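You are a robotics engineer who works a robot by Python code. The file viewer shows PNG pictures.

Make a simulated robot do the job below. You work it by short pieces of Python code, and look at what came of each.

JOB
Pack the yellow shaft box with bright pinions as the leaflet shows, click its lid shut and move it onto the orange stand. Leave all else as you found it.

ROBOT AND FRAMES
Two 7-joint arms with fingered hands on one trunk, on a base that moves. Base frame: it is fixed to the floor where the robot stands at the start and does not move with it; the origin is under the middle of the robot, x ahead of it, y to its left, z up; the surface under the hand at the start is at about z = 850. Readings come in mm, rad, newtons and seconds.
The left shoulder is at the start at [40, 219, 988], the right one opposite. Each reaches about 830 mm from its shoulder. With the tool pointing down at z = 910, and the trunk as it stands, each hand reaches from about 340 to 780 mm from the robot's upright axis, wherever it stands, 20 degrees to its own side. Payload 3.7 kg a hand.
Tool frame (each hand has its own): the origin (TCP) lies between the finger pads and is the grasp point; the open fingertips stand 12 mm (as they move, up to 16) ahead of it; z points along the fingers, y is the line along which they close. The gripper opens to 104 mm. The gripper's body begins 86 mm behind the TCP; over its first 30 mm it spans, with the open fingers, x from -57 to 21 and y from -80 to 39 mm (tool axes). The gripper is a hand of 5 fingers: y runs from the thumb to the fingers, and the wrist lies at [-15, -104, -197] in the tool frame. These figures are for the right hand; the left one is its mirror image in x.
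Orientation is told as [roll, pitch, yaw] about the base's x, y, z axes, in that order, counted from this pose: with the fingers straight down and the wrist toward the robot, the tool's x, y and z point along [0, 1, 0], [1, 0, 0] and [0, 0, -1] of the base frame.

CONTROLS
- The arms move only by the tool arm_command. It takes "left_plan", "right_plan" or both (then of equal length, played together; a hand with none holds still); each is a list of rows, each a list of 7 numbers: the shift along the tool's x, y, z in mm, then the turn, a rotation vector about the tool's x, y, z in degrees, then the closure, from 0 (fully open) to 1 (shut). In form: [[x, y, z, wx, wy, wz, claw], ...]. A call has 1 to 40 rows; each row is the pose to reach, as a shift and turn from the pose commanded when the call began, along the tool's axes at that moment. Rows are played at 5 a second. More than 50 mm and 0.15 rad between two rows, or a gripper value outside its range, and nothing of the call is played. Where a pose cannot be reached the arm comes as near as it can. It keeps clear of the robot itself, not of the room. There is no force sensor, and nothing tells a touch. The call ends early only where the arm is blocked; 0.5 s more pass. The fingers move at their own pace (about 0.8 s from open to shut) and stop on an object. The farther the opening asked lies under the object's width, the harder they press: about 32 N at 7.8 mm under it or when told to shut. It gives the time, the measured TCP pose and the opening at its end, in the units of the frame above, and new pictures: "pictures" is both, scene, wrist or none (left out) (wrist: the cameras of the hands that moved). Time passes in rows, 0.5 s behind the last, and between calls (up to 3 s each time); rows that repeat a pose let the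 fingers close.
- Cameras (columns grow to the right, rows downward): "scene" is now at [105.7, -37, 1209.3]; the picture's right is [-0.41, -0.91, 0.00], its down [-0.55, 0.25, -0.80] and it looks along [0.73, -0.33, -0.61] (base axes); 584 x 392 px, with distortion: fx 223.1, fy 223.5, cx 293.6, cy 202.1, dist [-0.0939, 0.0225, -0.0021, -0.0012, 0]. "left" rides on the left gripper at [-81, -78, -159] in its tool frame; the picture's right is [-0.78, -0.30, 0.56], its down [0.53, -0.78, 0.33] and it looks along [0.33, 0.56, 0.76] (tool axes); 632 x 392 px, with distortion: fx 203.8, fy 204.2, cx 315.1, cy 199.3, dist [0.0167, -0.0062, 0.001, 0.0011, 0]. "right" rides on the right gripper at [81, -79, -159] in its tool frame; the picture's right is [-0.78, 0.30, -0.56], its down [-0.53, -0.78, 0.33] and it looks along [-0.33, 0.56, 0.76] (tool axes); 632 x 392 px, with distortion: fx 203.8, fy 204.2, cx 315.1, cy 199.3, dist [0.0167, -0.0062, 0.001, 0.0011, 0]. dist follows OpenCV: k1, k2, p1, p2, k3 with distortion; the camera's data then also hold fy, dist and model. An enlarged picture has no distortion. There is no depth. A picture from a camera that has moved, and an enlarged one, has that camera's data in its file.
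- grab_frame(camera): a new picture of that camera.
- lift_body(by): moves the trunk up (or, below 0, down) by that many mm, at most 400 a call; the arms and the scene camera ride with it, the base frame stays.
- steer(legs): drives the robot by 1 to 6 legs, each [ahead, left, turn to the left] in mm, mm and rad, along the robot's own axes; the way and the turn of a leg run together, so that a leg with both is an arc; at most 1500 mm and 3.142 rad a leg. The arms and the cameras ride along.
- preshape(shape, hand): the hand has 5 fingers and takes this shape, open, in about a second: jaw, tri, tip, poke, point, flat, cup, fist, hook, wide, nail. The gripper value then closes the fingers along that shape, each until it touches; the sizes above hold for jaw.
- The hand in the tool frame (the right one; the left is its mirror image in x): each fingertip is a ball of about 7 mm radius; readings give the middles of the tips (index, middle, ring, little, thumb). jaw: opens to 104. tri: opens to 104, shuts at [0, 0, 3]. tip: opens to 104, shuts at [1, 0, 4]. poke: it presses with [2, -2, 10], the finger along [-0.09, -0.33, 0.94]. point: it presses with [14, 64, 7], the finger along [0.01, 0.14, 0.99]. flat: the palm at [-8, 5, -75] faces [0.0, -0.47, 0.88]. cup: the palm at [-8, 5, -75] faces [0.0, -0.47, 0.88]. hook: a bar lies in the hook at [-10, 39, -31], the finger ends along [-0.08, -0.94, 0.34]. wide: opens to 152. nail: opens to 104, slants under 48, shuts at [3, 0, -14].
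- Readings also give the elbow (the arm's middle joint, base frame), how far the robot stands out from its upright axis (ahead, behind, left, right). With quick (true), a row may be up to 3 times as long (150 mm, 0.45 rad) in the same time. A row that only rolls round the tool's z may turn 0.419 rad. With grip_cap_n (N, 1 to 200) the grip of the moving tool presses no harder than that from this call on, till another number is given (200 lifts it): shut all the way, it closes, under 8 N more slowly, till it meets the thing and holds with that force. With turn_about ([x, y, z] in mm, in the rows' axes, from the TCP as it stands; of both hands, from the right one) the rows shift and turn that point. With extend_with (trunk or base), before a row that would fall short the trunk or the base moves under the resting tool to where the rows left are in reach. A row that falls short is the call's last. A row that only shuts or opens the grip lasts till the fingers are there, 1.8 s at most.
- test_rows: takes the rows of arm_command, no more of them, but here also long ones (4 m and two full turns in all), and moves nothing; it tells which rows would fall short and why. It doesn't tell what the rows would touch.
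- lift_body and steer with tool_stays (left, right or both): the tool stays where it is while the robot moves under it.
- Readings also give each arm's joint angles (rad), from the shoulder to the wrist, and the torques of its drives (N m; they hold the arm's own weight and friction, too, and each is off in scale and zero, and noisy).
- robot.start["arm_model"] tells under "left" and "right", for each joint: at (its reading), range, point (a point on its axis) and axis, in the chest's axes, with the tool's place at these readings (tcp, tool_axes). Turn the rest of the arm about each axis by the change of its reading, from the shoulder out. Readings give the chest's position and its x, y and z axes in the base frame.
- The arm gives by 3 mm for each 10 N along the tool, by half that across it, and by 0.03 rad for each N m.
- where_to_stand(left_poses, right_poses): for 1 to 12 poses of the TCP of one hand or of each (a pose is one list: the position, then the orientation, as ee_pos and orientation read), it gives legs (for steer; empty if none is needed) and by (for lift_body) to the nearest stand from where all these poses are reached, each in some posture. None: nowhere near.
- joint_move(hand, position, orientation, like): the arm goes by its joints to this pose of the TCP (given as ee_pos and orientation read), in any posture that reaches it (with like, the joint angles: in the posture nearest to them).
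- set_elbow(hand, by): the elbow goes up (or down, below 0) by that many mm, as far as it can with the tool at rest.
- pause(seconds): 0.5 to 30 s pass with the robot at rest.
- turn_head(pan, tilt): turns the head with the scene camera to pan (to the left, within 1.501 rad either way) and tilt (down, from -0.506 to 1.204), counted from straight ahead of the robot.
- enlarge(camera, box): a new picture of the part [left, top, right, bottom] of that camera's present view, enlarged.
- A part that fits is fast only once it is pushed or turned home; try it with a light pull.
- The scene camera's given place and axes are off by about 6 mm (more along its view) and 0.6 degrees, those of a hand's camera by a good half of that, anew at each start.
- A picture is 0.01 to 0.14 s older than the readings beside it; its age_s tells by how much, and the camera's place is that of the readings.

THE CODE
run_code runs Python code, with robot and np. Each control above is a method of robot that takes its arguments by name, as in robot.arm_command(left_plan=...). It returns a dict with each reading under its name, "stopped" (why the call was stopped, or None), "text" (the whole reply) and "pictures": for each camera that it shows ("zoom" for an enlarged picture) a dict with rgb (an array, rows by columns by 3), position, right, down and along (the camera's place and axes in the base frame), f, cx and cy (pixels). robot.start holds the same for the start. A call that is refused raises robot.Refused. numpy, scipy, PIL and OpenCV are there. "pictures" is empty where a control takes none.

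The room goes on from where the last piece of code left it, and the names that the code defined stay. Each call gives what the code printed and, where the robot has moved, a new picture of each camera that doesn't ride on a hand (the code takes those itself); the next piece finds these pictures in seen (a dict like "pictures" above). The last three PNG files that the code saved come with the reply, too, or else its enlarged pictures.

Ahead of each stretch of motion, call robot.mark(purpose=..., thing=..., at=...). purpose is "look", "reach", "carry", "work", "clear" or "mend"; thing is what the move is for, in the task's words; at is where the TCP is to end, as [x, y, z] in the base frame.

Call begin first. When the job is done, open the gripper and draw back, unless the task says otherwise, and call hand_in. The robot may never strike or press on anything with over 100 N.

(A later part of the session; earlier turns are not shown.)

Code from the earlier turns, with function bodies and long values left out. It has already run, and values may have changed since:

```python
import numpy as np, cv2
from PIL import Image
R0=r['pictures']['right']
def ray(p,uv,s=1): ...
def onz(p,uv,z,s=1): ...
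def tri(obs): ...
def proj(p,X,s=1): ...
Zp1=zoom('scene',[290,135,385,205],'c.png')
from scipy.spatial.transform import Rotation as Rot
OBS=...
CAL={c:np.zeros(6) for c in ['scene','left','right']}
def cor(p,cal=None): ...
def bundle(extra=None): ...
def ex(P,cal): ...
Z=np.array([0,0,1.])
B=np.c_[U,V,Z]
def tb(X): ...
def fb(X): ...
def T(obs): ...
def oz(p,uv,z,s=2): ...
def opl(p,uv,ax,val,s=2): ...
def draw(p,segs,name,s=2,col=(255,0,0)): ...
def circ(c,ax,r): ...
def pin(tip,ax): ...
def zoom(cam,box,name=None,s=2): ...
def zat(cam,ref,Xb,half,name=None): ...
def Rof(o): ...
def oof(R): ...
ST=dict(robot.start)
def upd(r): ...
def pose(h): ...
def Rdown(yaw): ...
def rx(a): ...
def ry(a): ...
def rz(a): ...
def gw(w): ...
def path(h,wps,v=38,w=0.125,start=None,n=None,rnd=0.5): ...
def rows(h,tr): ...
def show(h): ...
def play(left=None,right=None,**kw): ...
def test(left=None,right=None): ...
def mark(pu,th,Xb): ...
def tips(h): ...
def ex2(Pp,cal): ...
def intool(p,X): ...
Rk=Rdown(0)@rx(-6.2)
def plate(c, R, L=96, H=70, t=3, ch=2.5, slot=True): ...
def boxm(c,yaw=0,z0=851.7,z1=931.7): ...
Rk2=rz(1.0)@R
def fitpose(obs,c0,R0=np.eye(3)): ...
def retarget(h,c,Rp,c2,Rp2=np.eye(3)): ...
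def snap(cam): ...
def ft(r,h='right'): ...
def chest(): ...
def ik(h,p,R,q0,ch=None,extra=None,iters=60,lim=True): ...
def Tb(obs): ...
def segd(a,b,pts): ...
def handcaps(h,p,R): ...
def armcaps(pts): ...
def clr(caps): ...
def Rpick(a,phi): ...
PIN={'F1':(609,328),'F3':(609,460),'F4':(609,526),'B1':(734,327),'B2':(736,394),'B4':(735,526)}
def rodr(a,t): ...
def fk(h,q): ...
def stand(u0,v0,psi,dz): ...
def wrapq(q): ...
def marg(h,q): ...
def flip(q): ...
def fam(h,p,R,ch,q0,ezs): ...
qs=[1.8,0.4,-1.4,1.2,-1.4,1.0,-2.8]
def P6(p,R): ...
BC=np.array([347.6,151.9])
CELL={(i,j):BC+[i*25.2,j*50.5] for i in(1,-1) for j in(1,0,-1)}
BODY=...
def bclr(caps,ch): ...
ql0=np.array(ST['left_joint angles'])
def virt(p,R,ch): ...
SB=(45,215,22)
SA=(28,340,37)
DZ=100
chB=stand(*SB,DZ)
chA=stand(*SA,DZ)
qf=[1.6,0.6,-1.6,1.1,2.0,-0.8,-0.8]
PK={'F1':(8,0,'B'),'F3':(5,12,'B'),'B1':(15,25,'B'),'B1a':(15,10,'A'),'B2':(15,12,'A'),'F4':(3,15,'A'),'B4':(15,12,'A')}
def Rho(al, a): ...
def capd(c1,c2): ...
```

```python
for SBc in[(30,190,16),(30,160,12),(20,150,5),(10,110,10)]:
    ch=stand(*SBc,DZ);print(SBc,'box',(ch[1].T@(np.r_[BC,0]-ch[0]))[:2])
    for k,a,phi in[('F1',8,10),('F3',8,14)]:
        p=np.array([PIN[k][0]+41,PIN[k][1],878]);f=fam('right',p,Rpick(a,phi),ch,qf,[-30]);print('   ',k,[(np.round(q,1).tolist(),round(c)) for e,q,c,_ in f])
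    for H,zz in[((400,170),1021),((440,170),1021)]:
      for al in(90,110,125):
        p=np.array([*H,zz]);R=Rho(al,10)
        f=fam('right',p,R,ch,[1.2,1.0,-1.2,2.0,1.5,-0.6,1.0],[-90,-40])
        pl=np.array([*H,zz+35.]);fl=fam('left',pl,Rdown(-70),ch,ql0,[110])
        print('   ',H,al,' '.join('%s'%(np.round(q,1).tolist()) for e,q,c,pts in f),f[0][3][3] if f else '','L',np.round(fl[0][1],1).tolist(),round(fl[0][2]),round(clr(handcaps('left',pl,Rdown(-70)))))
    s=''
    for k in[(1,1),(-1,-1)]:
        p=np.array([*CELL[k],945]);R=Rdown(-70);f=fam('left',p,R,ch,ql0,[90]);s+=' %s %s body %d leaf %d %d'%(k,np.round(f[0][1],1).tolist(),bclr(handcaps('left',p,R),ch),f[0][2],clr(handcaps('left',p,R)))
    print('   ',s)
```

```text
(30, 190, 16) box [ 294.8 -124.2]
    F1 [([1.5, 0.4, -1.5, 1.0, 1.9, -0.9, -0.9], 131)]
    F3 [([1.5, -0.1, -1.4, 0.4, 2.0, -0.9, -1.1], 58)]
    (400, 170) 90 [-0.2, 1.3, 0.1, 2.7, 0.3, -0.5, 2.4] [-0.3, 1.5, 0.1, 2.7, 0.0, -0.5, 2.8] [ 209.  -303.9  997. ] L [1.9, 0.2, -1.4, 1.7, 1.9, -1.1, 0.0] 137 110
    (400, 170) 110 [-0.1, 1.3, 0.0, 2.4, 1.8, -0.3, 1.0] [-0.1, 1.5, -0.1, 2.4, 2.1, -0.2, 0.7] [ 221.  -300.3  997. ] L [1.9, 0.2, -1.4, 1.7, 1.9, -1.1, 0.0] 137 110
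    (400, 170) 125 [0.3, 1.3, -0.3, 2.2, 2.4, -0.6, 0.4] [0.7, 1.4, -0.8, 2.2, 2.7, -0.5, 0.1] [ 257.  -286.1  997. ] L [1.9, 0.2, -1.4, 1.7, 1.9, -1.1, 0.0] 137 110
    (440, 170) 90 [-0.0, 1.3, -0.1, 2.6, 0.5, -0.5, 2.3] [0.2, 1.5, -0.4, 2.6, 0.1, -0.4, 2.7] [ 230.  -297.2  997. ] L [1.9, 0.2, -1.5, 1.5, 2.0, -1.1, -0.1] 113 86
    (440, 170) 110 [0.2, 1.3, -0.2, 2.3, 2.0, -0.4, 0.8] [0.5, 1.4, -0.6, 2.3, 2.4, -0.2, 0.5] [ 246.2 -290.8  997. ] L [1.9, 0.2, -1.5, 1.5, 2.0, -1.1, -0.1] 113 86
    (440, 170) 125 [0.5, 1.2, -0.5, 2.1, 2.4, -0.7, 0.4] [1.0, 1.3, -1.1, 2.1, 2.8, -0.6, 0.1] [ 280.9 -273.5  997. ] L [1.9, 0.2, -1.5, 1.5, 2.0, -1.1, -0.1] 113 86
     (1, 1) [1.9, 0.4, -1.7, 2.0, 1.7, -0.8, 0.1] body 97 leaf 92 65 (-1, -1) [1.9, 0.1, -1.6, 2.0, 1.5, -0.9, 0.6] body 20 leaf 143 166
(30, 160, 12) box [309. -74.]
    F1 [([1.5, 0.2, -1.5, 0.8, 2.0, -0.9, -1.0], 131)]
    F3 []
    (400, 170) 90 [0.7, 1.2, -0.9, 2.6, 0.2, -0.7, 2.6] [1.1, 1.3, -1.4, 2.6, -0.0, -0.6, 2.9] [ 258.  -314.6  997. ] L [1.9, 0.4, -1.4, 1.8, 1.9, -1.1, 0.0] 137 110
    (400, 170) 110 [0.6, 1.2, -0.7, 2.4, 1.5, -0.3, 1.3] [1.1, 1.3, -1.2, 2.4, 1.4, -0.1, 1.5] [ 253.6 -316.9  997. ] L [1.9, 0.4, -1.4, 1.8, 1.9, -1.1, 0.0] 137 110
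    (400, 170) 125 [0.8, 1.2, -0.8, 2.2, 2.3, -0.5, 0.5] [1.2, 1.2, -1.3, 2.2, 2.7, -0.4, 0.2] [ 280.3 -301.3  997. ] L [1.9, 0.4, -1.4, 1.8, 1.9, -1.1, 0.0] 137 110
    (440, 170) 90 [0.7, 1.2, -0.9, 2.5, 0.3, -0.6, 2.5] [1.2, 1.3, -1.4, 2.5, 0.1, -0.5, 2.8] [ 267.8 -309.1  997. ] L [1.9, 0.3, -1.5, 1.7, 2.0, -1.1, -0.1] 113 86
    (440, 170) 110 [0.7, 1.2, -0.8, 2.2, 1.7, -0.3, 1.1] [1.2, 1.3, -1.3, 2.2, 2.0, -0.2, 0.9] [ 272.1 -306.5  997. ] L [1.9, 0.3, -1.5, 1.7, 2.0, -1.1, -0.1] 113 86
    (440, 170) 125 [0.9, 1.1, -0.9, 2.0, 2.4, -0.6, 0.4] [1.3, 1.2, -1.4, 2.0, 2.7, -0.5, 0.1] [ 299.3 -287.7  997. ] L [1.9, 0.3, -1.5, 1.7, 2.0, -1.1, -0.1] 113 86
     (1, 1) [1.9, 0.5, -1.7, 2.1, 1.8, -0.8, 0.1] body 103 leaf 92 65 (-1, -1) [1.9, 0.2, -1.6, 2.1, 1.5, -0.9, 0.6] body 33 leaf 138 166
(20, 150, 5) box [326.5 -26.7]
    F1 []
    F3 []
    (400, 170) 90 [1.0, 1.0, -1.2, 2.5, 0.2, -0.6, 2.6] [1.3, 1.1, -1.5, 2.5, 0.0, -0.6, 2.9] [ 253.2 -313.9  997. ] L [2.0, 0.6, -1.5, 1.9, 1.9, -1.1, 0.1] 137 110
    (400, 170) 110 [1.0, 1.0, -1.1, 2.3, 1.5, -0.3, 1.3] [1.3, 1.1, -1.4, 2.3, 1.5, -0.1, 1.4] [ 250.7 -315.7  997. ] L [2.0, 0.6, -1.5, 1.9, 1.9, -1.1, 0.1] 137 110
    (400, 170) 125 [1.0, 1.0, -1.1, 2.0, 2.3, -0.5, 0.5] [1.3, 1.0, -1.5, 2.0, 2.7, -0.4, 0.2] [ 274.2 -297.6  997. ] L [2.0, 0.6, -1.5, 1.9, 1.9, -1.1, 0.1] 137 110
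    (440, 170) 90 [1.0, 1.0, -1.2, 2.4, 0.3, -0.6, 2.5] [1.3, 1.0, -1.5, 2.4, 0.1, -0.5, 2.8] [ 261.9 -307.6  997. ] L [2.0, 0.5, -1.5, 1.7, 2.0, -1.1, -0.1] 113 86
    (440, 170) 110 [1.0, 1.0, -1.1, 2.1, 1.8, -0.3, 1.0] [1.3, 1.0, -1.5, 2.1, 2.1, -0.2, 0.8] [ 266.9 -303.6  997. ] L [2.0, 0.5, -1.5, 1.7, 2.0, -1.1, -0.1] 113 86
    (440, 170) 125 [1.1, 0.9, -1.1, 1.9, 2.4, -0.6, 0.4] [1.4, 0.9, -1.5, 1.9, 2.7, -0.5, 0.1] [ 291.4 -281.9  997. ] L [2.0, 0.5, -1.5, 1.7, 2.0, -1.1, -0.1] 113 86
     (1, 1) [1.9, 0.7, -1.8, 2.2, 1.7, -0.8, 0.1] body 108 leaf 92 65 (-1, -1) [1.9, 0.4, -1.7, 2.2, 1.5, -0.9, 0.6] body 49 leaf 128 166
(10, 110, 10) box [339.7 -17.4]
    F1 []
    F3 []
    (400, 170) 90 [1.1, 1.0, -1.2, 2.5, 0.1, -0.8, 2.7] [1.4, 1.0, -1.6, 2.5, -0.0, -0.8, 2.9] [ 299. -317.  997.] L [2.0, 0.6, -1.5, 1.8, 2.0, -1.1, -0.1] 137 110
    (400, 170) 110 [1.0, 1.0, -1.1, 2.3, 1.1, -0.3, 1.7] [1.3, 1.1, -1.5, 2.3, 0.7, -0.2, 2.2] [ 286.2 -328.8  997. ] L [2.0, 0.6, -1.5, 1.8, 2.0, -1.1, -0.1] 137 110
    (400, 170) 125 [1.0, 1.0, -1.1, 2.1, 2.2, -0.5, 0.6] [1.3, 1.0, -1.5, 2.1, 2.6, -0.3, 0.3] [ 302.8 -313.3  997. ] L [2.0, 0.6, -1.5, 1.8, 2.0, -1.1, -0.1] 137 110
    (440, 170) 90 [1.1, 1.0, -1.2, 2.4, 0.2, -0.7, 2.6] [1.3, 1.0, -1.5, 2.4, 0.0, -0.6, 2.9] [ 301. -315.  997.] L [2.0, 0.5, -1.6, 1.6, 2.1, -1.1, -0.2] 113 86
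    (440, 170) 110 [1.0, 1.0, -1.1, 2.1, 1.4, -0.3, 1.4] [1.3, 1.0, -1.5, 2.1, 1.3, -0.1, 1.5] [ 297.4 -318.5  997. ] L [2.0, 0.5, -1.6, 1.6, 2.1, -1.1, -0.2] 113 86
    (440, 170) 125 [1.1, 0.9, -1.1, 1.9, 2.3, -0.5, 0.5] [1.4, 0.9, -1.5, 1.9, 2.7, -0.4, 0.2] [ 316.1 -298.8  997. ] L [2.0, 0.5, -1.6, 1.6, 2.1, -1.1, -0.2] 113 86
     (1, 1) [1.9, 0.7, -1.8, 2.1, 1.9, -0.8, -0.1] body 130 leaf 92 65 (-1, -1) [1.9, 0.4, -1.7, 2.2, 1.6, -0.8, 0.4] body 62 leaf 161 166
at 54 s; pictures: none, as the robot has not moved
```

```python
def sim(h,tr,q0,ch,W=None):
    q=np.array(q0,float);out=[]
    pp,RR,_,_=fk(h,q);prev=(ch[0]+ch[1]@pp,ch[1]@RR)
    for p,R,g in tr:
        for t in(0.5,1):
            pi=prev[0]+(p-prev[0])*t;Ri=prev[1]@Rot.from_rotvec(Rot.from_matrix(prev[1].T@R).as_rotvec()*t).as_matrix()
            q,e,pts=ik(h,pi,Ri,q,ch,iters=12)
        prev=(p,R);out.append((q.copy(),e,pts))
    return out
ch0=chest()
def tst(q0,wps):
    pp,RR,_,_=fk('right',q0);st=(ch0[0]+ch0[1]@pp,ch0[1]@RR,0)
    o=sim('right',path('right',wps,start=st),q0,ch0);print(np.round(o[-1][0],2).tolist(),o[-1][2][3])
tst([1.68,.91,-1.3,1.91,-2.01,1.7,-1.92],[([563,-71,1020],Rdown(0),None),([350,155,1020],None,None),([350,155,999],None,None)]);print(' true [2.32,.13,-1.59,1.77,-1.43,1.73,-1.24] 336 -139 1202')
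tst([2.31,0.1,-1.66,1.92,-1.53,1.69,-1.08],[([365,130,985],Rk,None),([472,-49,975],None,None),([472,-49,910],None,None)]);print(' true [2.22,0.87,-1.87,2.28,-1.88,1.55,-1.44] 353 -357 1116')
tst([2.22,0.87,-1.87,2.28,-1.88,1.55,-1.44],[([470,-47,1010],Rk,None),([325,170,1015],Rk2,None),([322,176,993],None,None)]);print(' true [2.01,0.47,-1.42,1.92,-1.29,1.03,-2.82] 397 -231 1118')
for dz in(40,100):
  ch=stand(40,200,19,dz)
  for zz in(1040,1100):
    for al in(110,120,130):
        p=np.array([440,190,zz]);R=Rho(al,12)
        f=fam('right',p,R,ch,[1.2,1.0,-1.2,2.0,1.5,-0.6,1.0],[-80,-40,0,40])
        pl=p+[0,0,35];fl=fam('left',pl,Rdown(-80),ch,ql0,[130])
        print(dz,zz,al,' '.join('%d%s'%(e,np.round(q[[1,3,4,5,6]],1).tolist()) for e,q,c,pts in f),'L',np.round(fl[0][1],1).tolist(),round(fl[0][2]))
```

```text
[1.97, 0.08, -1.25, 1.77, -1.72, 2.1, -1.24] [ 383.8 -106.9 1118.6]
 true [2.32,.13,-1.59,1.77,-1.43,1.73,-1.24] 336 -139 1202
[2.2, 0.88, -1.86, 2.28, -1.88, 1.56, -1.46] [ 350.4 -356.9 1112.6]
 true [2.22,0.87,-1.87,2.28,-1.88,1.55,-1.44] 353 -357 1116
[2.01, 0.47, -1.42, 1.9, -1.27, 1.03, -2.86] [ 396.7 -229.1 1115.1]
 true [2.01,0.47,-1.42,1.92,-1.29,1.03,-2.82] 397 -231 1118
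40 1040 110 -80[1.3, 2.4, 1.8, -0.6, 1.3] -40[1.4, 2.4, 1.9, -0.4, 1.2] 0[1.6, 2.4, 2.0, -0.3, 1.1] 40[1.7, 2.4, 2.4, -0.2, 0.7] L [2.0, 0.1, -1.3, 1.3, 2.1, -1.3, -0.4] 116
40 1040 120 -80[1.3, 2.2, 2.1, -0.7, 0.9] -40[1.4, 2.2, 2.3, -0.6, 0.8] 0[1.5, 2.2, 2.5, -0.5, 0.5] 40[1.4, 2.2, 2.9, -0.4, 0.2] L [2.0, 0.1, -1.3, 1.3, 2.1, -1.3, -0.4] 116
40 1040 130 -80[1.2, 2.1, 2.3, -0.8, 0.7] -40[1.3, 2.1, 2.5, -0.7, 0.5] 0[1.4, 2.1, 2.7, -0.7, 0.3] 40[1.4, 2.1, 3.0, -0.6, 0.1] L [2.0, 0.1, -1.3, 1.3, 2.1, -1.3, -0.4] 116
40 1100 110 -80[1.2, 2.3, 1.7, -0.8, 1.5] -40[1.4, 2.3, 1.9, -0.6, 1.4] 0[1.5, 2.3, 2.0, -0.5, 1.3] 40[1.5, 2.3, 2.2, -0.4, 1.1] L [2.0, -0.1, -1.0, 1.1, 2.0, -1.6, -0.3] 141
40 1100 120 -80[1.2, 2.2, 2.0, -0.9, 1.2] -40[1.3, 2.2, 2.2, -0.7, 1.0] 0[1.4, 2.2, 2.4, -0.6, 0.9] 40[1.4, 2.2, 2.6, -0.5, 0.6] L [2.0, -0.1, -1.0, 1.1, 2.0, -1.6, -0.3] 141
40 1100 130 -80[1.1, 2.0, 2.2, -1.0, 0.9] -40[1.3, 2.0, 2.4, -0.8, 0.8] 0[1.3, 2.0, 2.6, -0.8, 0.6] 40[1.4, 2.0, 2.8, -0.7, 0.4] L [2.0, -0.1, -1.0, 1.1, 2.0, -1.6, -0.3] 141
100 1040 110 -80[1.3, 2.4, 1.8, -0.4, 1.1] -40[1.4, 2.4, 2.0, -0.3, 0.9] 0[1.6, 2.4, 2.4, -0.2, 0.6] 40[1.7, 2.4, -2.8, -0.1, -0.5] L [2.0, 0.1, -1.5, 1.4, 2.2, -1.1, -0.4] 116
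100 1040 120 -80[1.3, 2.2, 2.2, -0.5, 0.6] -40[1.4, 2.2, 2.5, -0.4, 0.4] 0[1.5, 2.2, 2.8, -0.4, 0.1] 40[1.4, 2.2, -3.1, -0.4, -0.3] L [2.0, 0.1, -1.5, 1.4, 2.2, -1.1, -0.4] 116
100 1040 130 -80[1.3, 2.1, 2.4, -0.7, 0.4] -40[1.4, 2.1, 2.7, -0.7, 0.2] 0[1.4, 2.1, 2.9, -0.6, -0.0] 40[1.3, 2.1, -3.1, -0.6, -0.3] L [2.0, 0.1, -1.5, 1.4, 2.2, -1.1, -0.4] 116
100 1100 110 -80[1.3, 2.4, 1.8, -0.6, 1.3] -40[1.4, 2.4, 1.9, -0.4, 1.2] 0[1.6, 2.4, 2.0, -0.3, 1.1] 40[1.7, 2.4, 2.4, -0.2, 0.7] L [2.0, 0.1, -1.3, 1.3, 2.1, -1.3, -0.4] 171
100 1100 120 -80[1.3, 2.2, 2.1, -0.7, 0.9] -40[1.4, 2.2, 2.3, -0.6, 0.8] 0[1.5, 2.2, 2.5, -0.5, 0.5] 40[1.4, 2.2, 2.9, -0.4, 0.2] L [2.0, 0.1, -1.3, 1.3, 2.1, -1.3, -0.4] 171
100 1100 130 -80[1.2, 2.1, 2.3, -0.8, 0.7] -40[1.3, 2.1, 2.5, -0.7, 0.5] 0[1.4, 2.1, 2.7, -0.7, 0.3] 40[1.4, 2.1, 3.0, -0.6, 0.1] L [2.0, 0.1, -1.3, 1.3, 2.1, -1.3, -0.4] 171
at 54 s; pictures: none, as the robot has not moved
```

```python
SB=(40,200,19);DZ=60;chB=stand(*SB,DZ)
def slerp(R1,R2,t): return R1@Rot.from_rotvec(Rot.from_matrix(R1.T@R2).as_rotvec()*t).as_matrix()
def report(h,tr,o,ch,step=3):
    for i,((p,R,g),(q,e,pts)) in enumerate(zip(tr,o)):
        if i%step==0 or i==len(tr)-1: print(i,np.round(p).tolist(),np.round(q,1).tolist(),'m%.2f'%marg(h,q),'el',np.round(pts[3]).tolist(),'leaf',round(min(clr(armcaps(pts)),clr(handcaps(h,p,R)))),'body',round(bclr(handcaps(h,p,R)+armcaps(pts)[1:],ch)),'E' if e>2e-3 else '')
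HO=np.array([440,185,1065.])
for k,a,phi,al in[('F1',10,5,115),('F3',8,12,115)]:
    pp=np.array([PIN[k][0]+41,PIN[k][1],878.]);Rp_=Rpick(a,phi);Rh=Rho(al,a)
    q,e,pts=ik('right',pp,Rp_,qf,chB,extra=1035)
    tr=path('right',[(pp+[0,0,50],None,None),([660,250,935],None,None),([580,180,1010],slerp(Rp_,Rh,0.45),None),(HO,Rh,None)],start=(pp,Rp_,1))
    o=sim('right',tr,q,chB);print(k,len(tr));report('right',tr,o,chB)
# wrist turn-over at the present stand
chN=(chest()[0]+[0,0,DZ],chest()[1])
pre=np.array([620,200,1060.]);D=chN[1]@chB[1].T
pre0=chN[0]+D@(pre-chB[0]);Rpre0=D@Rpick(10,5)
q1,e,pts=ik('right',pre0,Rpre0,qf,chN,extra=1075);print(pre0,np.round(q1,2),e)
qa,e,_=ik('right',[324,127,1080],pose('right')[1],ST['right_joint angles'],chN)
for t in np.linspace(0,1,9):
    q=qa+(q1-qa)*t;p,R,pts,_=fk('right',q);p=chN[0]+chN[1]@p;R=chN[1]@R
    hc=handcaps('right',p,R);print(round(t,2),p,'low',round(min(min(a[2],b[2])-r for a,b,r in hc)),'cam',hc[2][0],'body',round(bclr(hc,chN)))
```

```text
F1 20
0 [650.0, 328.0, 895.0] [1.5, 0.5, -1.4, 1.2, 1.8, -1.0, -0.7] m0.91 el [463.0, -31.0, 1043.0] leaf 75 body 246 
3 [658.0, 257.0, 935.0] [1.6, 0.7, -1.3, 1.3, 1.8, -1.1, -0.7] m0.89 el [453.0, -82.0, 1057.0] leaf 130 body 266 
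6 [626.0, 220.0, 967.0] [1.6, 0.8, -1.3, 1.4, 2.0, -1.1, -0.5] m0.84 el [436.0, -129.0, 1053.0] leaf 144 body 285 
9 [590.0, 189.0, 1001.0] [1.5, 1.0, -1.2, 1.5, 2.2, -1.1, -0.3] m0.66 el [409.0, -176.0, 1047.0] leaf 152 body 304 
12 [543.0, 181.0, 1024.0] [1.5, 1.2, -1.2, 1.7, 2.3, -0.9, 0.0] m0.52 el [372.0, -220.0, 1041.0] leaf 128 body 296 
15 [492.0, 183.0, 1044.0] [1.4, 1.4, -1.2, 2.0, 2.5, -0.7, 0.3] m0.41 el [327.0, -257.0, 1042.0] leaf 110 body 268 
18 [446.0, 185.0, 1063.0] [1.4, 1.5, -1.2, 2.3, 2.5, -0.4, 0.6] m0.25 el [282.0, -283.0, 1048.0] leaf 110 body 226 
19 [440.0, 185.0, 1065.0] [1.4, 1.5, -1.3, 2.3, 2.5, -0.4, 0.6] m0.21 el [276.0, -286.0, 1049.0] leaf 112 body 219 
F3 23
0 [650.0, 460.0, 895.0] [1.5, 0.1, -1.4, 0.8, 1.9, -0.9, -0.8] m0.53 el [454.0, 89.0, 1044.0] leaf 47 body 198 
3 [654.0, 385.0, 931.0] [1.6, 0.4, -1.4, 1.0, 1.9, -0.9, -0.7] m0.78 el [465.0, 11.0, 1058.0] leaf 44 body 229 
6 [659.0, 273.0, 934.0] [1.6, 0.7, -1.4, 1.3, 2.0, -1.0, -0.8] m0.89 el [453.0, -84.0, 1052.0] leaf 133 body 267 
9 [631.0, 224.0, 962.0] [1.6, 0.9, -1.3, 1.4, 2.1, -1.1, -0.6] m0.73 el [433.0, -136.0, 1049.0] leaf 149 body 288 
12 [594.0, 192.0, 997.0] [1.5, 1.0, -1.3, 1.5, 2.3, -1.0, -0.4] m0.56 el [405.0, -182.0, 1046.0] leaf 154 body 306 
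15 [547.0, 181.0, 1023.0] [1.5, 1.2, -1.3, 1.7, 2.4, -0.9, -0.1] m0.42 el [368.0, -224.0, 1042.0] leaf 130 body 299 
18 [494.0, 183.0, 1044.0] [1.4, 1.4, -1.3, 2.0, 2.6, -0.6, 0.2] m0.31 el [324.0, -259.0, 1043.0] leaf 111 body 270 
21 [446.0, 185.0, 1063.0] [1.4, 1.5, -1.3, 2.3, 2.6, -0.4, 0.5] m0.25 el [281.0, -284.0, 1048.0] leaf 111 body 226 
22 [440.0, 185.0, 1065.0] [1.4, 1.6, -1.3, 2.3, 2.6, -0.3, 0.6] m0.21 el [275.0, -286.0, 1049.0] leaf 112 body 219 
[ 581.2   -2.4 1060.4] [ 1.6  0.7 -1.   1.4  1.8 -1.5 -0.6] 2.3351872998015704e-06
0.0 [ 324.  127. 1080.] low 1063 cam [ 242.7   35.  1231.6] body 83
0.12 [ 271.9  179.8 1173.9] low 1152 cam [ 272.9   48.  1317.8] body 116
0.25 [ 293.1  197.3 1301.1] low 1236 cam [ 357.6   31.6 1381.6] body 182
0.38 [ 391.1  176.2 1399.5] low 1240 cam [ 465.1   -3.6 1383.1] body 220
0.5 [ 527.7  129.6 1419.5] low 1240 cam [ 546.1  -38.4 1321.9] body 248
0.62 [ 643.6   79.2 1352.6] low 1205 cam [ 569.   -59.1 1236.9] body 278
0.75 [ 691.8   41.9 1234.8] low 1145 cam [ 540.5  -66.9 1177.2] body 310
0.88 [ 662.1   19.3 1122.9] low 1105 cam [ 496.6  -74.1 1167.2] body 317
1.0 [ 581.2   -2.4 1060.4] low 1043 cam [ 473.2  -92.6 1195.6] body 299
at 54 s; pictures: none, as the robot has not moved
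```

```python
p,R=pose('right')
trR=[(p,R,gw(16))]
trR+=path('right',[(p+[0,0,45],None,gw(20)),(p+[25,-25,90],rz(-8)@R,gw(34))],start=trR[-1],v=22)
trL=path('left',[([275,372,1045],Rdown(-45),gw(38))])
o=sim('left',trL,ST['left_joint angles'],chest());report('left',trL,o,chest())
o=sim('right',trR,ST['right_joint angles'],chest());report('right',trR,o,chest())
mark('clear','second black cross divider',p+[25,-25,90])
r=upd(robot.preshape(shape='tri',hand='left'))
r=play(left=trL,right=trR,pictures='scene')
ZS19=zat('scene',r['pictures']['scene'],[348,153,900],75,'c.png')
```

```text
0 [398.0, 390.0, 1091.0] [1.8, 0.7, -0.8, 1.5, 1.2, -2.0, 0.6] m0.01 el [144.0, 477.0, 1057.0] leaf 50 body 263 
3 [358.0, 384.0, 1076.0] [1.7, 0.8, -0.7, 1.6, 1.4, -2.0, 0.4] m0.05 el [118.0, 498.0, 1031.0] leaf 83 body 228 
6 [317.0, 378.0, 1061.0] [1.6, 0.9, -0.6, 1.7, 1.7, -1.9, 0.1] m0.06 el [95.0, 512.0, 1008.0] leaf 111 body 214 
9 [280.0, 373.0, 1047.0] [1.5, 0.9, -0.5, 1.7, 1.9, -2.0, -0.1] m0.04 el [81.0, 518.0, 990.0] leaf 135 body 223 
10 [275.0, 372.0, 1045.0] [1.5, 0.9, -0.4, 1.7, 1.9, -2.0, -0.1] m0.03 el [79.0, 519.0, 988.0] leaf 139 body 226 
0 [324.0, 127.0, 910.0] [2.1, 0.6, -1.8, 2.1, -1.3, 0.8, -2.9] m0.11 el [381.0, -278.0, 1126.0] leaf 158 body 91 
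3 [325.0, 126.0, 954.0] [2.2, 0.6, -1.7, 2.1, -1.2, 0.9, -3.0] m0.05 el [373.0, -281.0, 1139.0] leaf 167 body 88 
6 [346.0, 105.0, 995.0] [2.3, 0.7, -1.7, 2.0, -1.1, 1.0, -2.9] m0.08 el [358.0, -303.0, 1151.0] leaf 190 body 90 
7 [349.0, 102.0, 1000.0] [2.3, 0.7, -1.7, 2.0, -1.1, 1.0, -2.9] m0.08 el [356.0, -305.0, 1152.0] leaf 194 body 92 
left pos [ 274.2  369.1 1048.1] x [0.706, 0.709, -0.002] z [-0.001, -0.002, -1.0] w 37.6 elbow [  43.   528.  1016.2] q [1.65, 1.04, -0.72, 1.74, 2.01, -1.82, -0.17]
   err [-0.8 -2.9  3.1] [-0.1  0.   0.1]
right pos [350.3 103.3 997.5] x [-0.995, 0.094, -0.027] z [0.032, 0.048, -0.998] w 32.9 elbow [ 357.4 -303.3 1150.4] q [2.25, 0.68, -1.64, 2.0, -1.12, 0.99, -2.92]
   err [ 1.4  0.9 -2.9] [-0.6  0.   0.3]
at 58 s; pictures: scene, c.png
```

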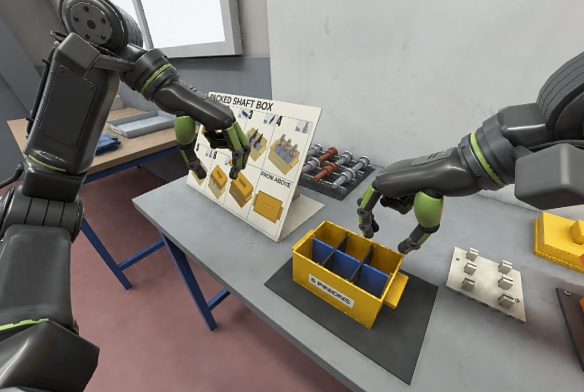

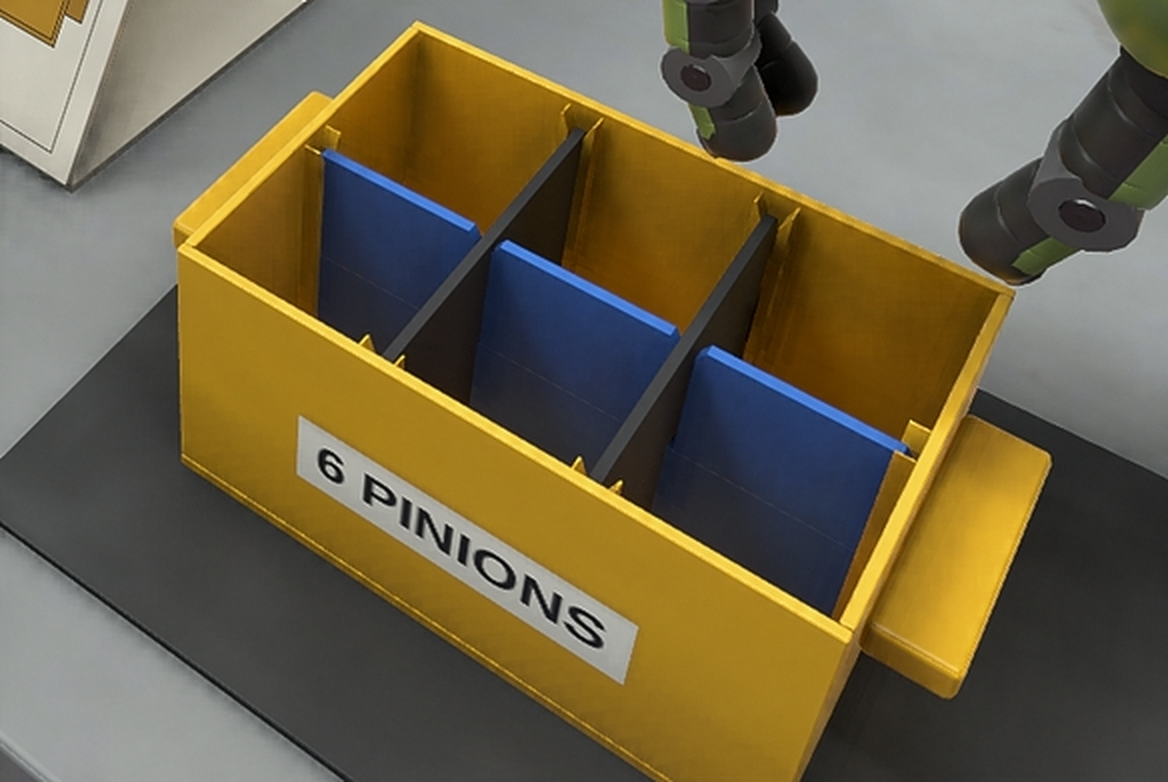

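```python
mark('reach','bright pinion',[650,328,878])
r=upd(robot.lift_body(by=60)); print(r['stopped'],r['chest position'])
chN=chest();D=chN[1]@chB[1].T
qa=np.array(ST['right_joint angles']);pa=pose('right')[0]
best=[]
for zz in(985,):
  for ez in(1060,1090,1120):
    pre=np.array([635,225,zz]);pre0=chN[0]+D@(pre-chB[0]);Rpre0=D@Rpick(10,5)
    q1,e,pts=ik('right',pre0,Rpre0,qf,chN,extra=ez)
    ps=np.array([chN[0]+chN[1]@fk('right',qa+(q1-qa)*t)[0] for t in np.linspace(0,1,15)])
    print(zz,ez,np.round(q1,2).tolist(),pre0,'dev',max(segd(pa,pre0,p_[None]) for p_ in ps),ps[:,2].min(),ps[:,1].max())
```

```text
None [2.1, 0.8, 1044.6]
985 1060 [1.6, 0.75, -1.2, 1.39, 1.8, -1.26, -0.65] [596.9  22.2 982.2] dev 336.81584589825957 982.1591322534834 188.8104032291083
985 1090 [1.75, 0.78, -1.44, 1.39, 1.95, -1.15, -0.68] [596.9  22.2 982.2] dev 320.98000414725436 982.1675850034419 187.697977520534
985 1120 [1.9, 0.78, -1.68, 1.39, 2.11, -1.05, -0.74] [596.9  22.2 982.2] dev 305.6532455087787 982.1586852806373 188.3453128435686
at 60 s; pictures: scene
```

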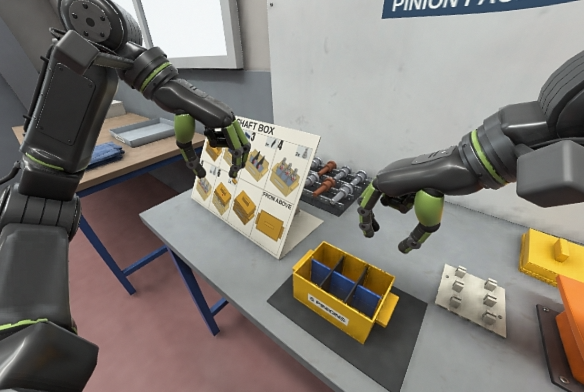

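```python
Zsign=zoom('scene',[370,0,584,60],'a.png')
q1,e,pts=ik('right',pre0,Rpre0,qf,chN,extra=1075)
def jm(h,p,R,q):
    a=P6(p,R); r=upd(robot.joint_move(hand=h,position=a[:3],orientation=a[3:],like=[float(x) for x in q])); show(h); print(r['stopped'],r['time_s']); return r
try: r=jm('right',pre0,Rpre0,q1)
except robot.Refused as e_: print('refused',e_)
```

```text
right pos [596.4  22.8 982.2] x [-0.985, 0.023, -0.17] z [0.171, 0.083, -0.982] w 32.9 elbow [ 403.5 -309.7 1065.8] q [1.62, 0.76, -1.23, 1.4, 1.82, -1.25, -0.65]
None 64.7
at 65 s; pictures: scene, a.png
```

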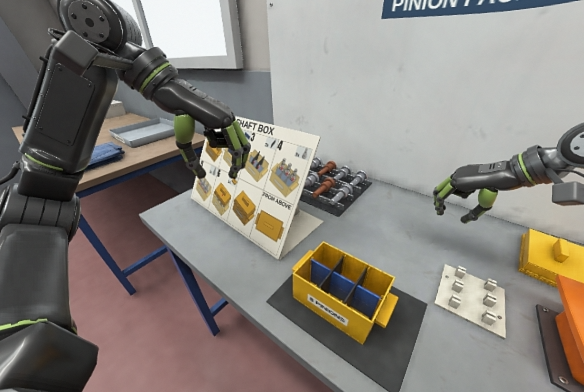

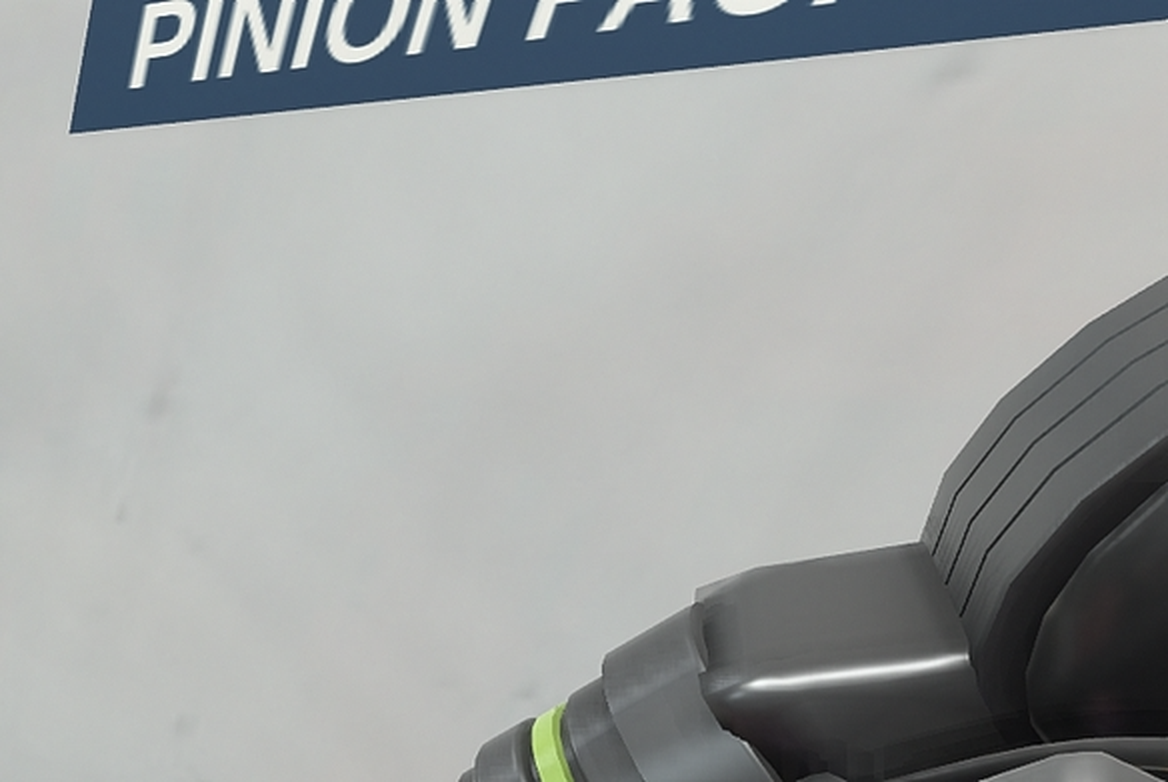

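```python
ZlidS=zoom('scene',[500,205,584,295],'a.png')
def base(): 
    x,y_,h=ST['robot x, y, heading']; b=tb([x,y_,0]); return b[0],b[1],np.degrees(h)+18.6
def goto(S,**kw):
    u0,v0,psi=base(); d=rz(psi).T@np.array([S[0]-u0,S[1]-v0,0]); t=np.radians(S[2]-psi)
    # a leg with a turn is an arc: solve for the way that ends at d
    if abs(t)>1e-4:
        M=np.array([[np.sin(t),-(1-np.cos(t))],[1-np.cos(t),np.sin(t)]])/t; w=np.linalg.solve(M,d[:2])
    else: w=d[:2]
    r=upd(robot.steer(legs=[[float(w[0]),float(w[1]),float(t)]],**kw)); print('leg',w,round(t,3),'->',np.round(base(),1),r['stopped'],r['time_s']); return r
mark('reach','bright pinion',[635,225,985])
r=goto(SB)
r=upd(robot.turn_head(pan=-0.35,tilt=0.72)); S20=r['pictures']['scene']
show('left');show('right')
R20=snap('right');Image.fromarray(R20['rgb']).resize((1264,784),Image.LANCZOS).save('b.png')
ZS20=zat('scene',S20,[348,153,900],75,'c.png')
```

```text
leg [ 99.6 175.2] 0.009 -> [ 39.  195.9  19.1] None 66.7
left pos [ 309.3  568.5 1108. ] x [0.699, 0.715, -0.003] z [-0.001, -0.004, -1.0] w 37.6 elbow [  75.4  726.5 1081.1] q [1.67, 1.05, -0.75, 1.74, 2.02, -1.81, -0.17]
right pos [636.2 224.5 981.6] x [-0.985, 0.012, -0.172] z [0.173, 0.086, -0.981] w 33.6 elbow [ 443.3 -111.2 1063.7] q [1.62, 0.76, -1.23, 1.4, 1.82, -1.25, -0.65]
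at 68 s; pictures: scene, a.png, b.png, c.png
```

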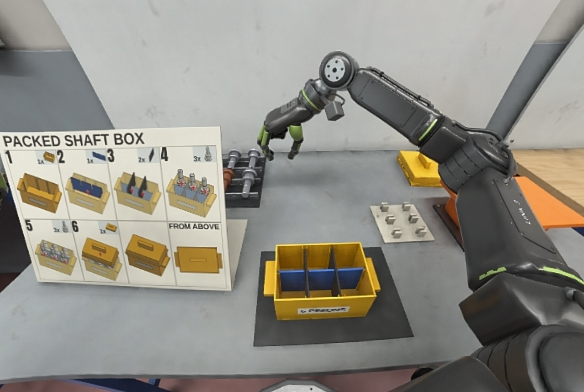

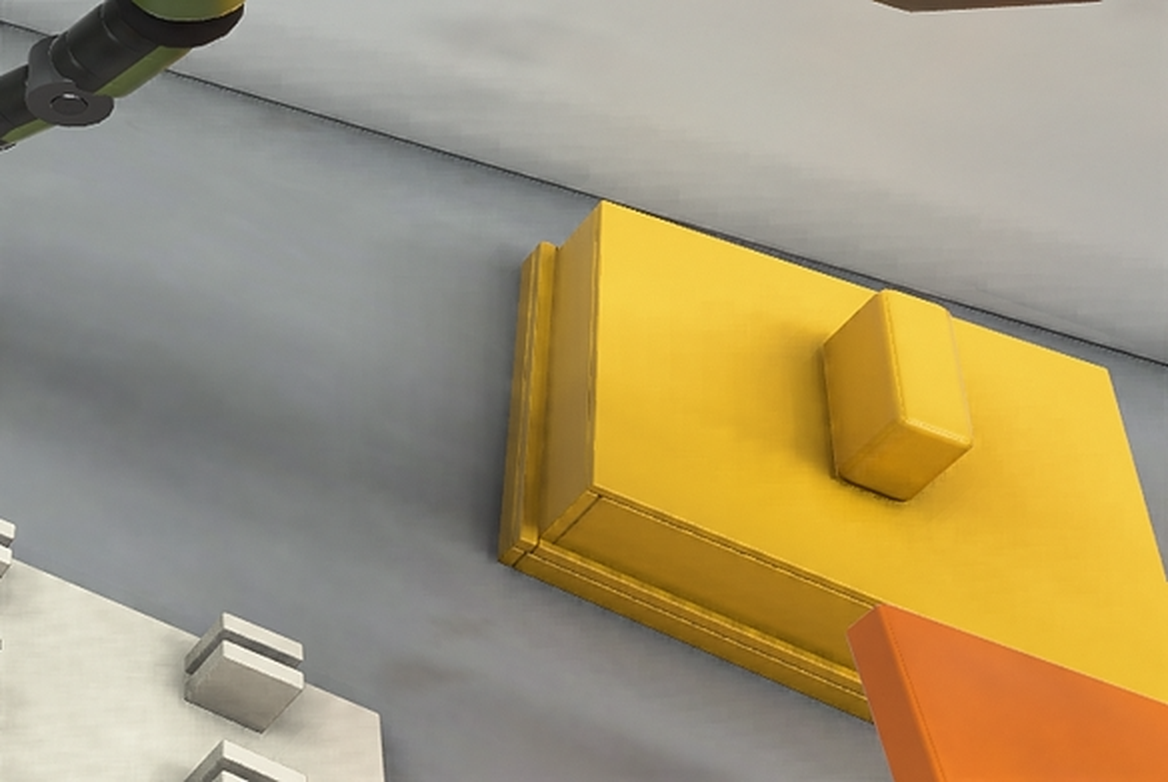

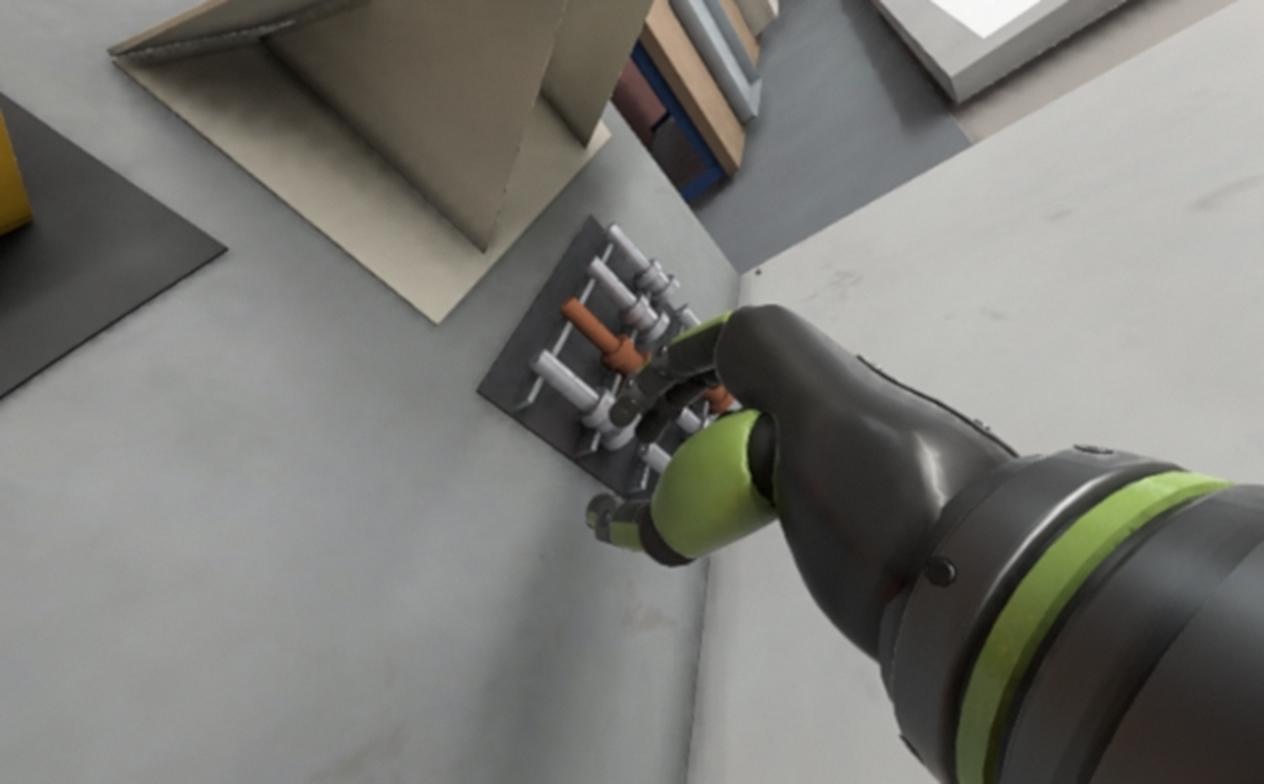

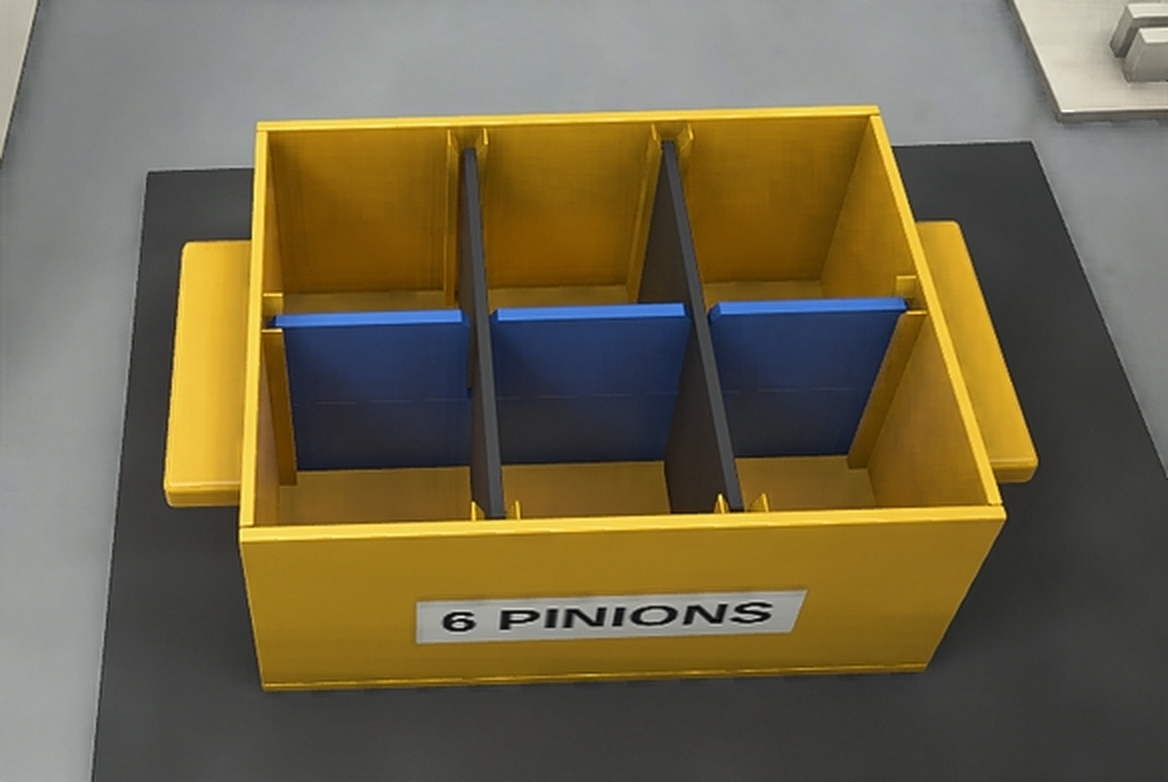

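```python
for uv in [(258,122),(877,106),(239,542),(1005,519)]: print(oz(ZS20,uv,931.7))
print('mat',oz(ZS20,(147,171),850.5),oz(ZS20,(1031,141),850.5))
zoom('scene',[0,125,235,295],'a.png')
ZR20=zat('right',R20,[650,390,877],95,'b.png')
ZS20p=zat('scene',S20,[690,330,877],45,'c.png')
```

```text
[399.1 229.7 931.7]
[399.   74.8 931.7]
[294.8 229.8 931.7]
[295.   74.7 931.7]
mat [443.5 270.3 850.5] [445.9   0.4 850.5]
at 68 s; pictures: a.png, b.png, c.png
```

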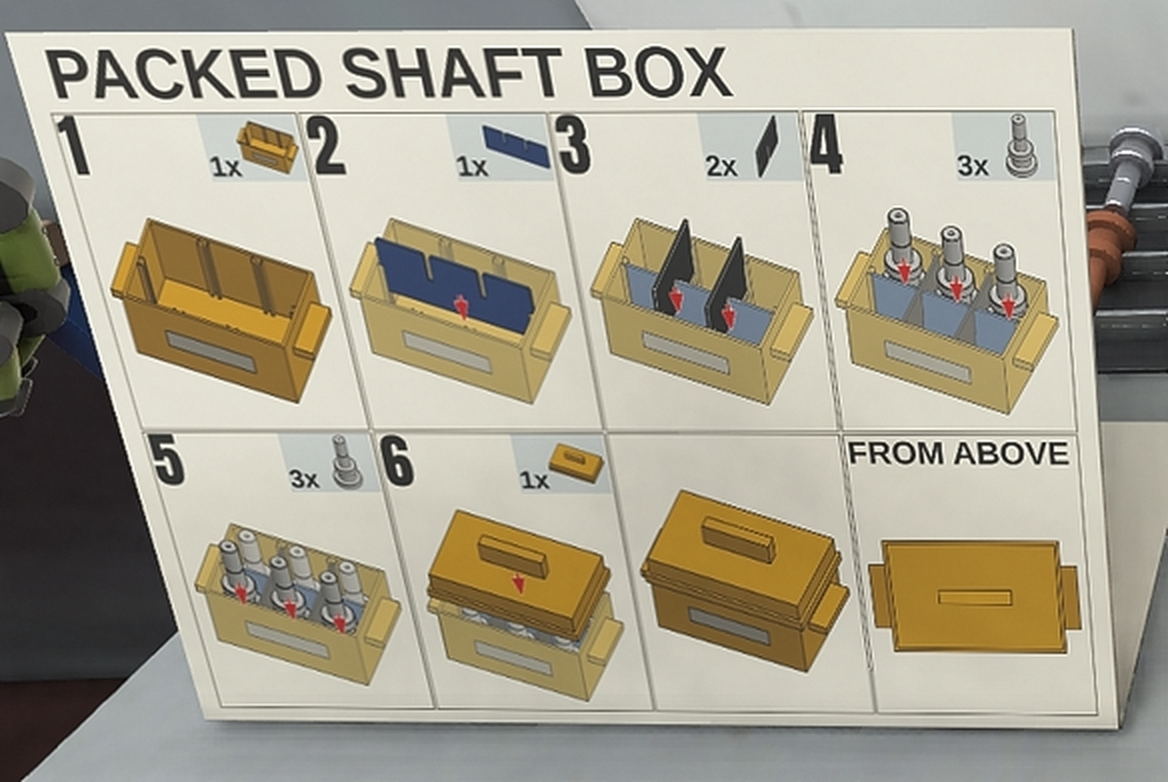

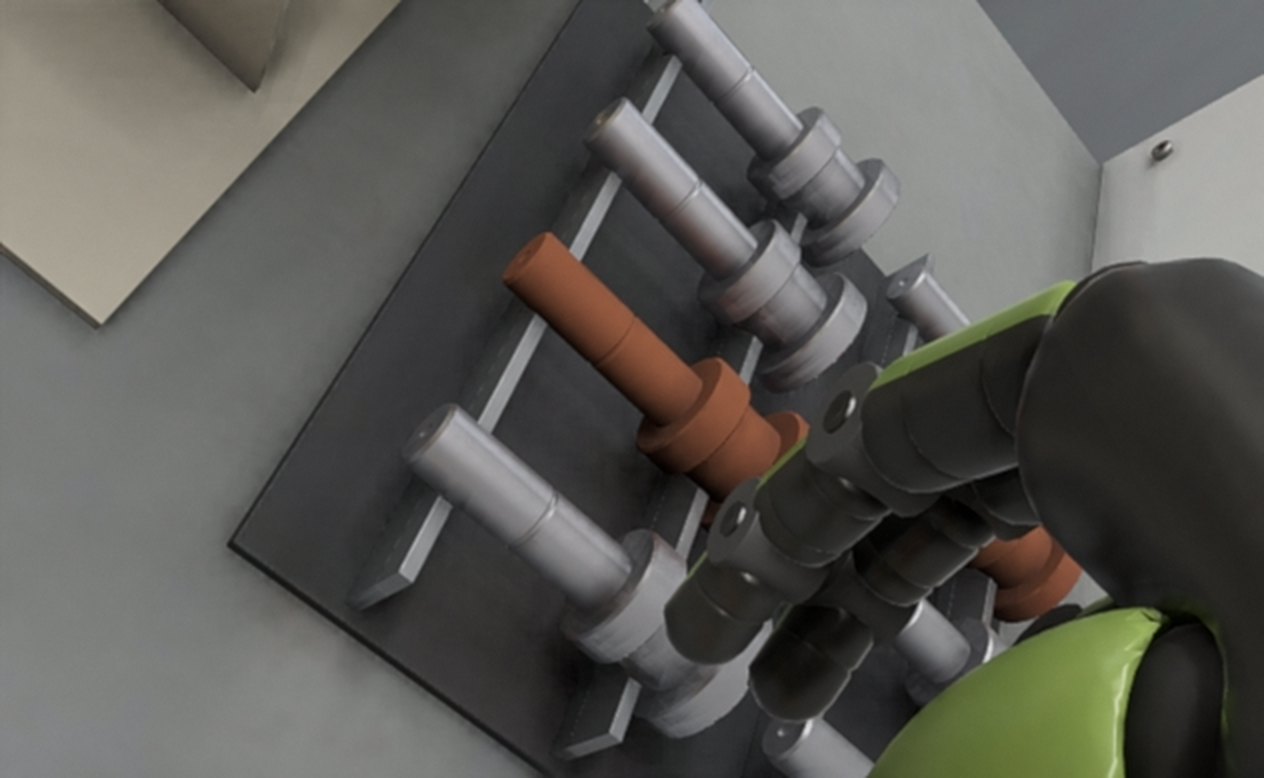

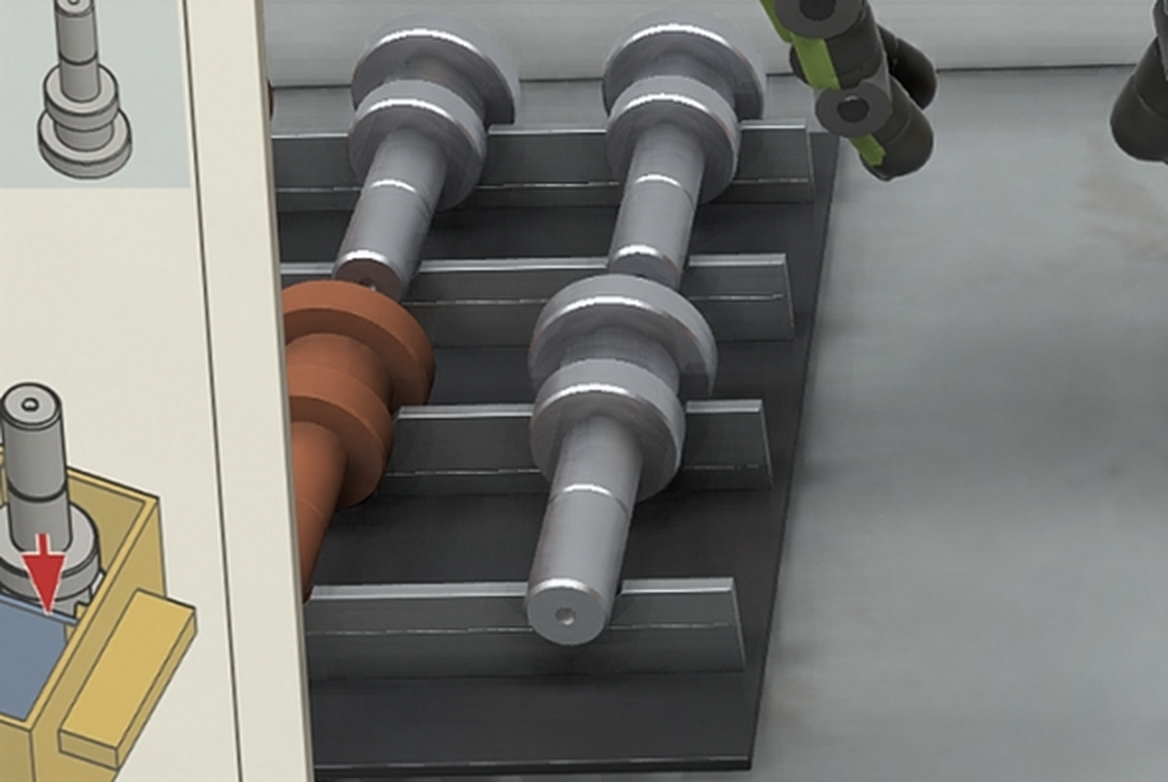

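```python
OBS['F1tip']+=[(ZR20,(429,433)),(ZS20p,(565,616))]
OBS['F2tip']+=[(ZR20,(527,256))]
OBS['B1tip']+=[(ZR20,(786,733))]
OBS['rackFR']+=[(ZR20,(230,543)),(ZS20p,(751,760))]
OBS['rail1']+=[(ZR20,(404,575)),(ZS20p,(732,583))]
OBS['rail2']+=[(ZR20,(614,738)),(ZS20p,(762,403))]
OBS['matBL']+=[(ZS20,(147,171)),(R20,(227,250))];OBS['matBR']+=[(ZS20,(1031,141))]
OBS['gus']=[(Zp1,(157,683)),(R0,(163,90)),(ZR20,(256,92))]
P,s=bundle(ex2)
print({k:np.round(v,2).tolist() for k,v in CAL.items()},s.cost)
for n in ['F1tip','F2tip','B1tip','B2tip','B3tip','rail1','rail2','rackFR','b2FL','matBL']: print(n,tb(P[n]),tri([(cor(p),uv,2) for p,uv in OBS[n]])[1])
zt=tb(P['F1tip'])[2]
print('F3',oz(ZR20,(605,118),zt),'F4',oz(ZR20,(666,12),zt),'B4',oz(ZR20,(905,283),zt))
print('gusset2',oz(R20,(586,146),851))
PROF=[(0,9),(34,9),(59.5,9),(59.5,16.5),(69,16.5),(87,20),(97,20)]
sg=pin(tb(P['F1tip']),[1,0,0])+pin(oz(ZR20,(605,118),zt),[1,0,0])+pin(oz(ZR20,(666,12),zt),[1,0,0])
draw(ZR20,sg,'b.png',col=(0,255,0));draw(ZS20p,sg[:7]+pin(tb(P['B1tip']),[1,0,0])+pin(tb(P['B2tip']),[1,0,0]),'c.png',col=(0,255,0))
```

```text
{'scene': [3.98, -0.56, 1.86, -0.44, -0.38, 0.82], 'left': [0.88, 0.32, -6.13, 0.35, -0.05, 0.03], 'right': [-1.98, 6.97, 0.83, 0.25, 0.44, -0.39]} 83.19739441402568
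F1tip [607.5 325.5 877.5] [0.2, 0.3, 0.4, 0.4, 0.4]
F2tip [607.5 391.4 878.5] [0.2, 0.1, 0.3]
B1tip [732.2 323.8 878.8] [0.4, 0.2, 0.6]
B2tip [735.3 392.  876.5] [0.5, 0.5]
B3tip [733.5 456.  877.2] [0.8, 0.8]
rail1 [618.4 291.4 876.8] [0.3, 0.2, 0.2, 0.2, 0.3]
rail2 [683.3 291.1 876.4] [0.2, 0.2, 0.3, 0.0, 0.3]
rackFR [589.4 287.9 851.7] [0.7, 0.6, 0.1, 0.3, 0.4]
b2FL [295.5 230.1 932.1] [0.2, 0.2, 0.1, 0.3, 0.1, 0.3]
matBL [444.  270.6 850.8] [0.7, 0.3, 0.2, 0.3, 1.0, 0.4, 0.5, 0.4]
F3 [608.3 459.9 877.5] F4 [609.2 523.6 877.5] B4 [735.3 524.3 877.5]
gusset2 [543.  656.3 851. ]
at 68 s; pictures: b.png, c.png
```

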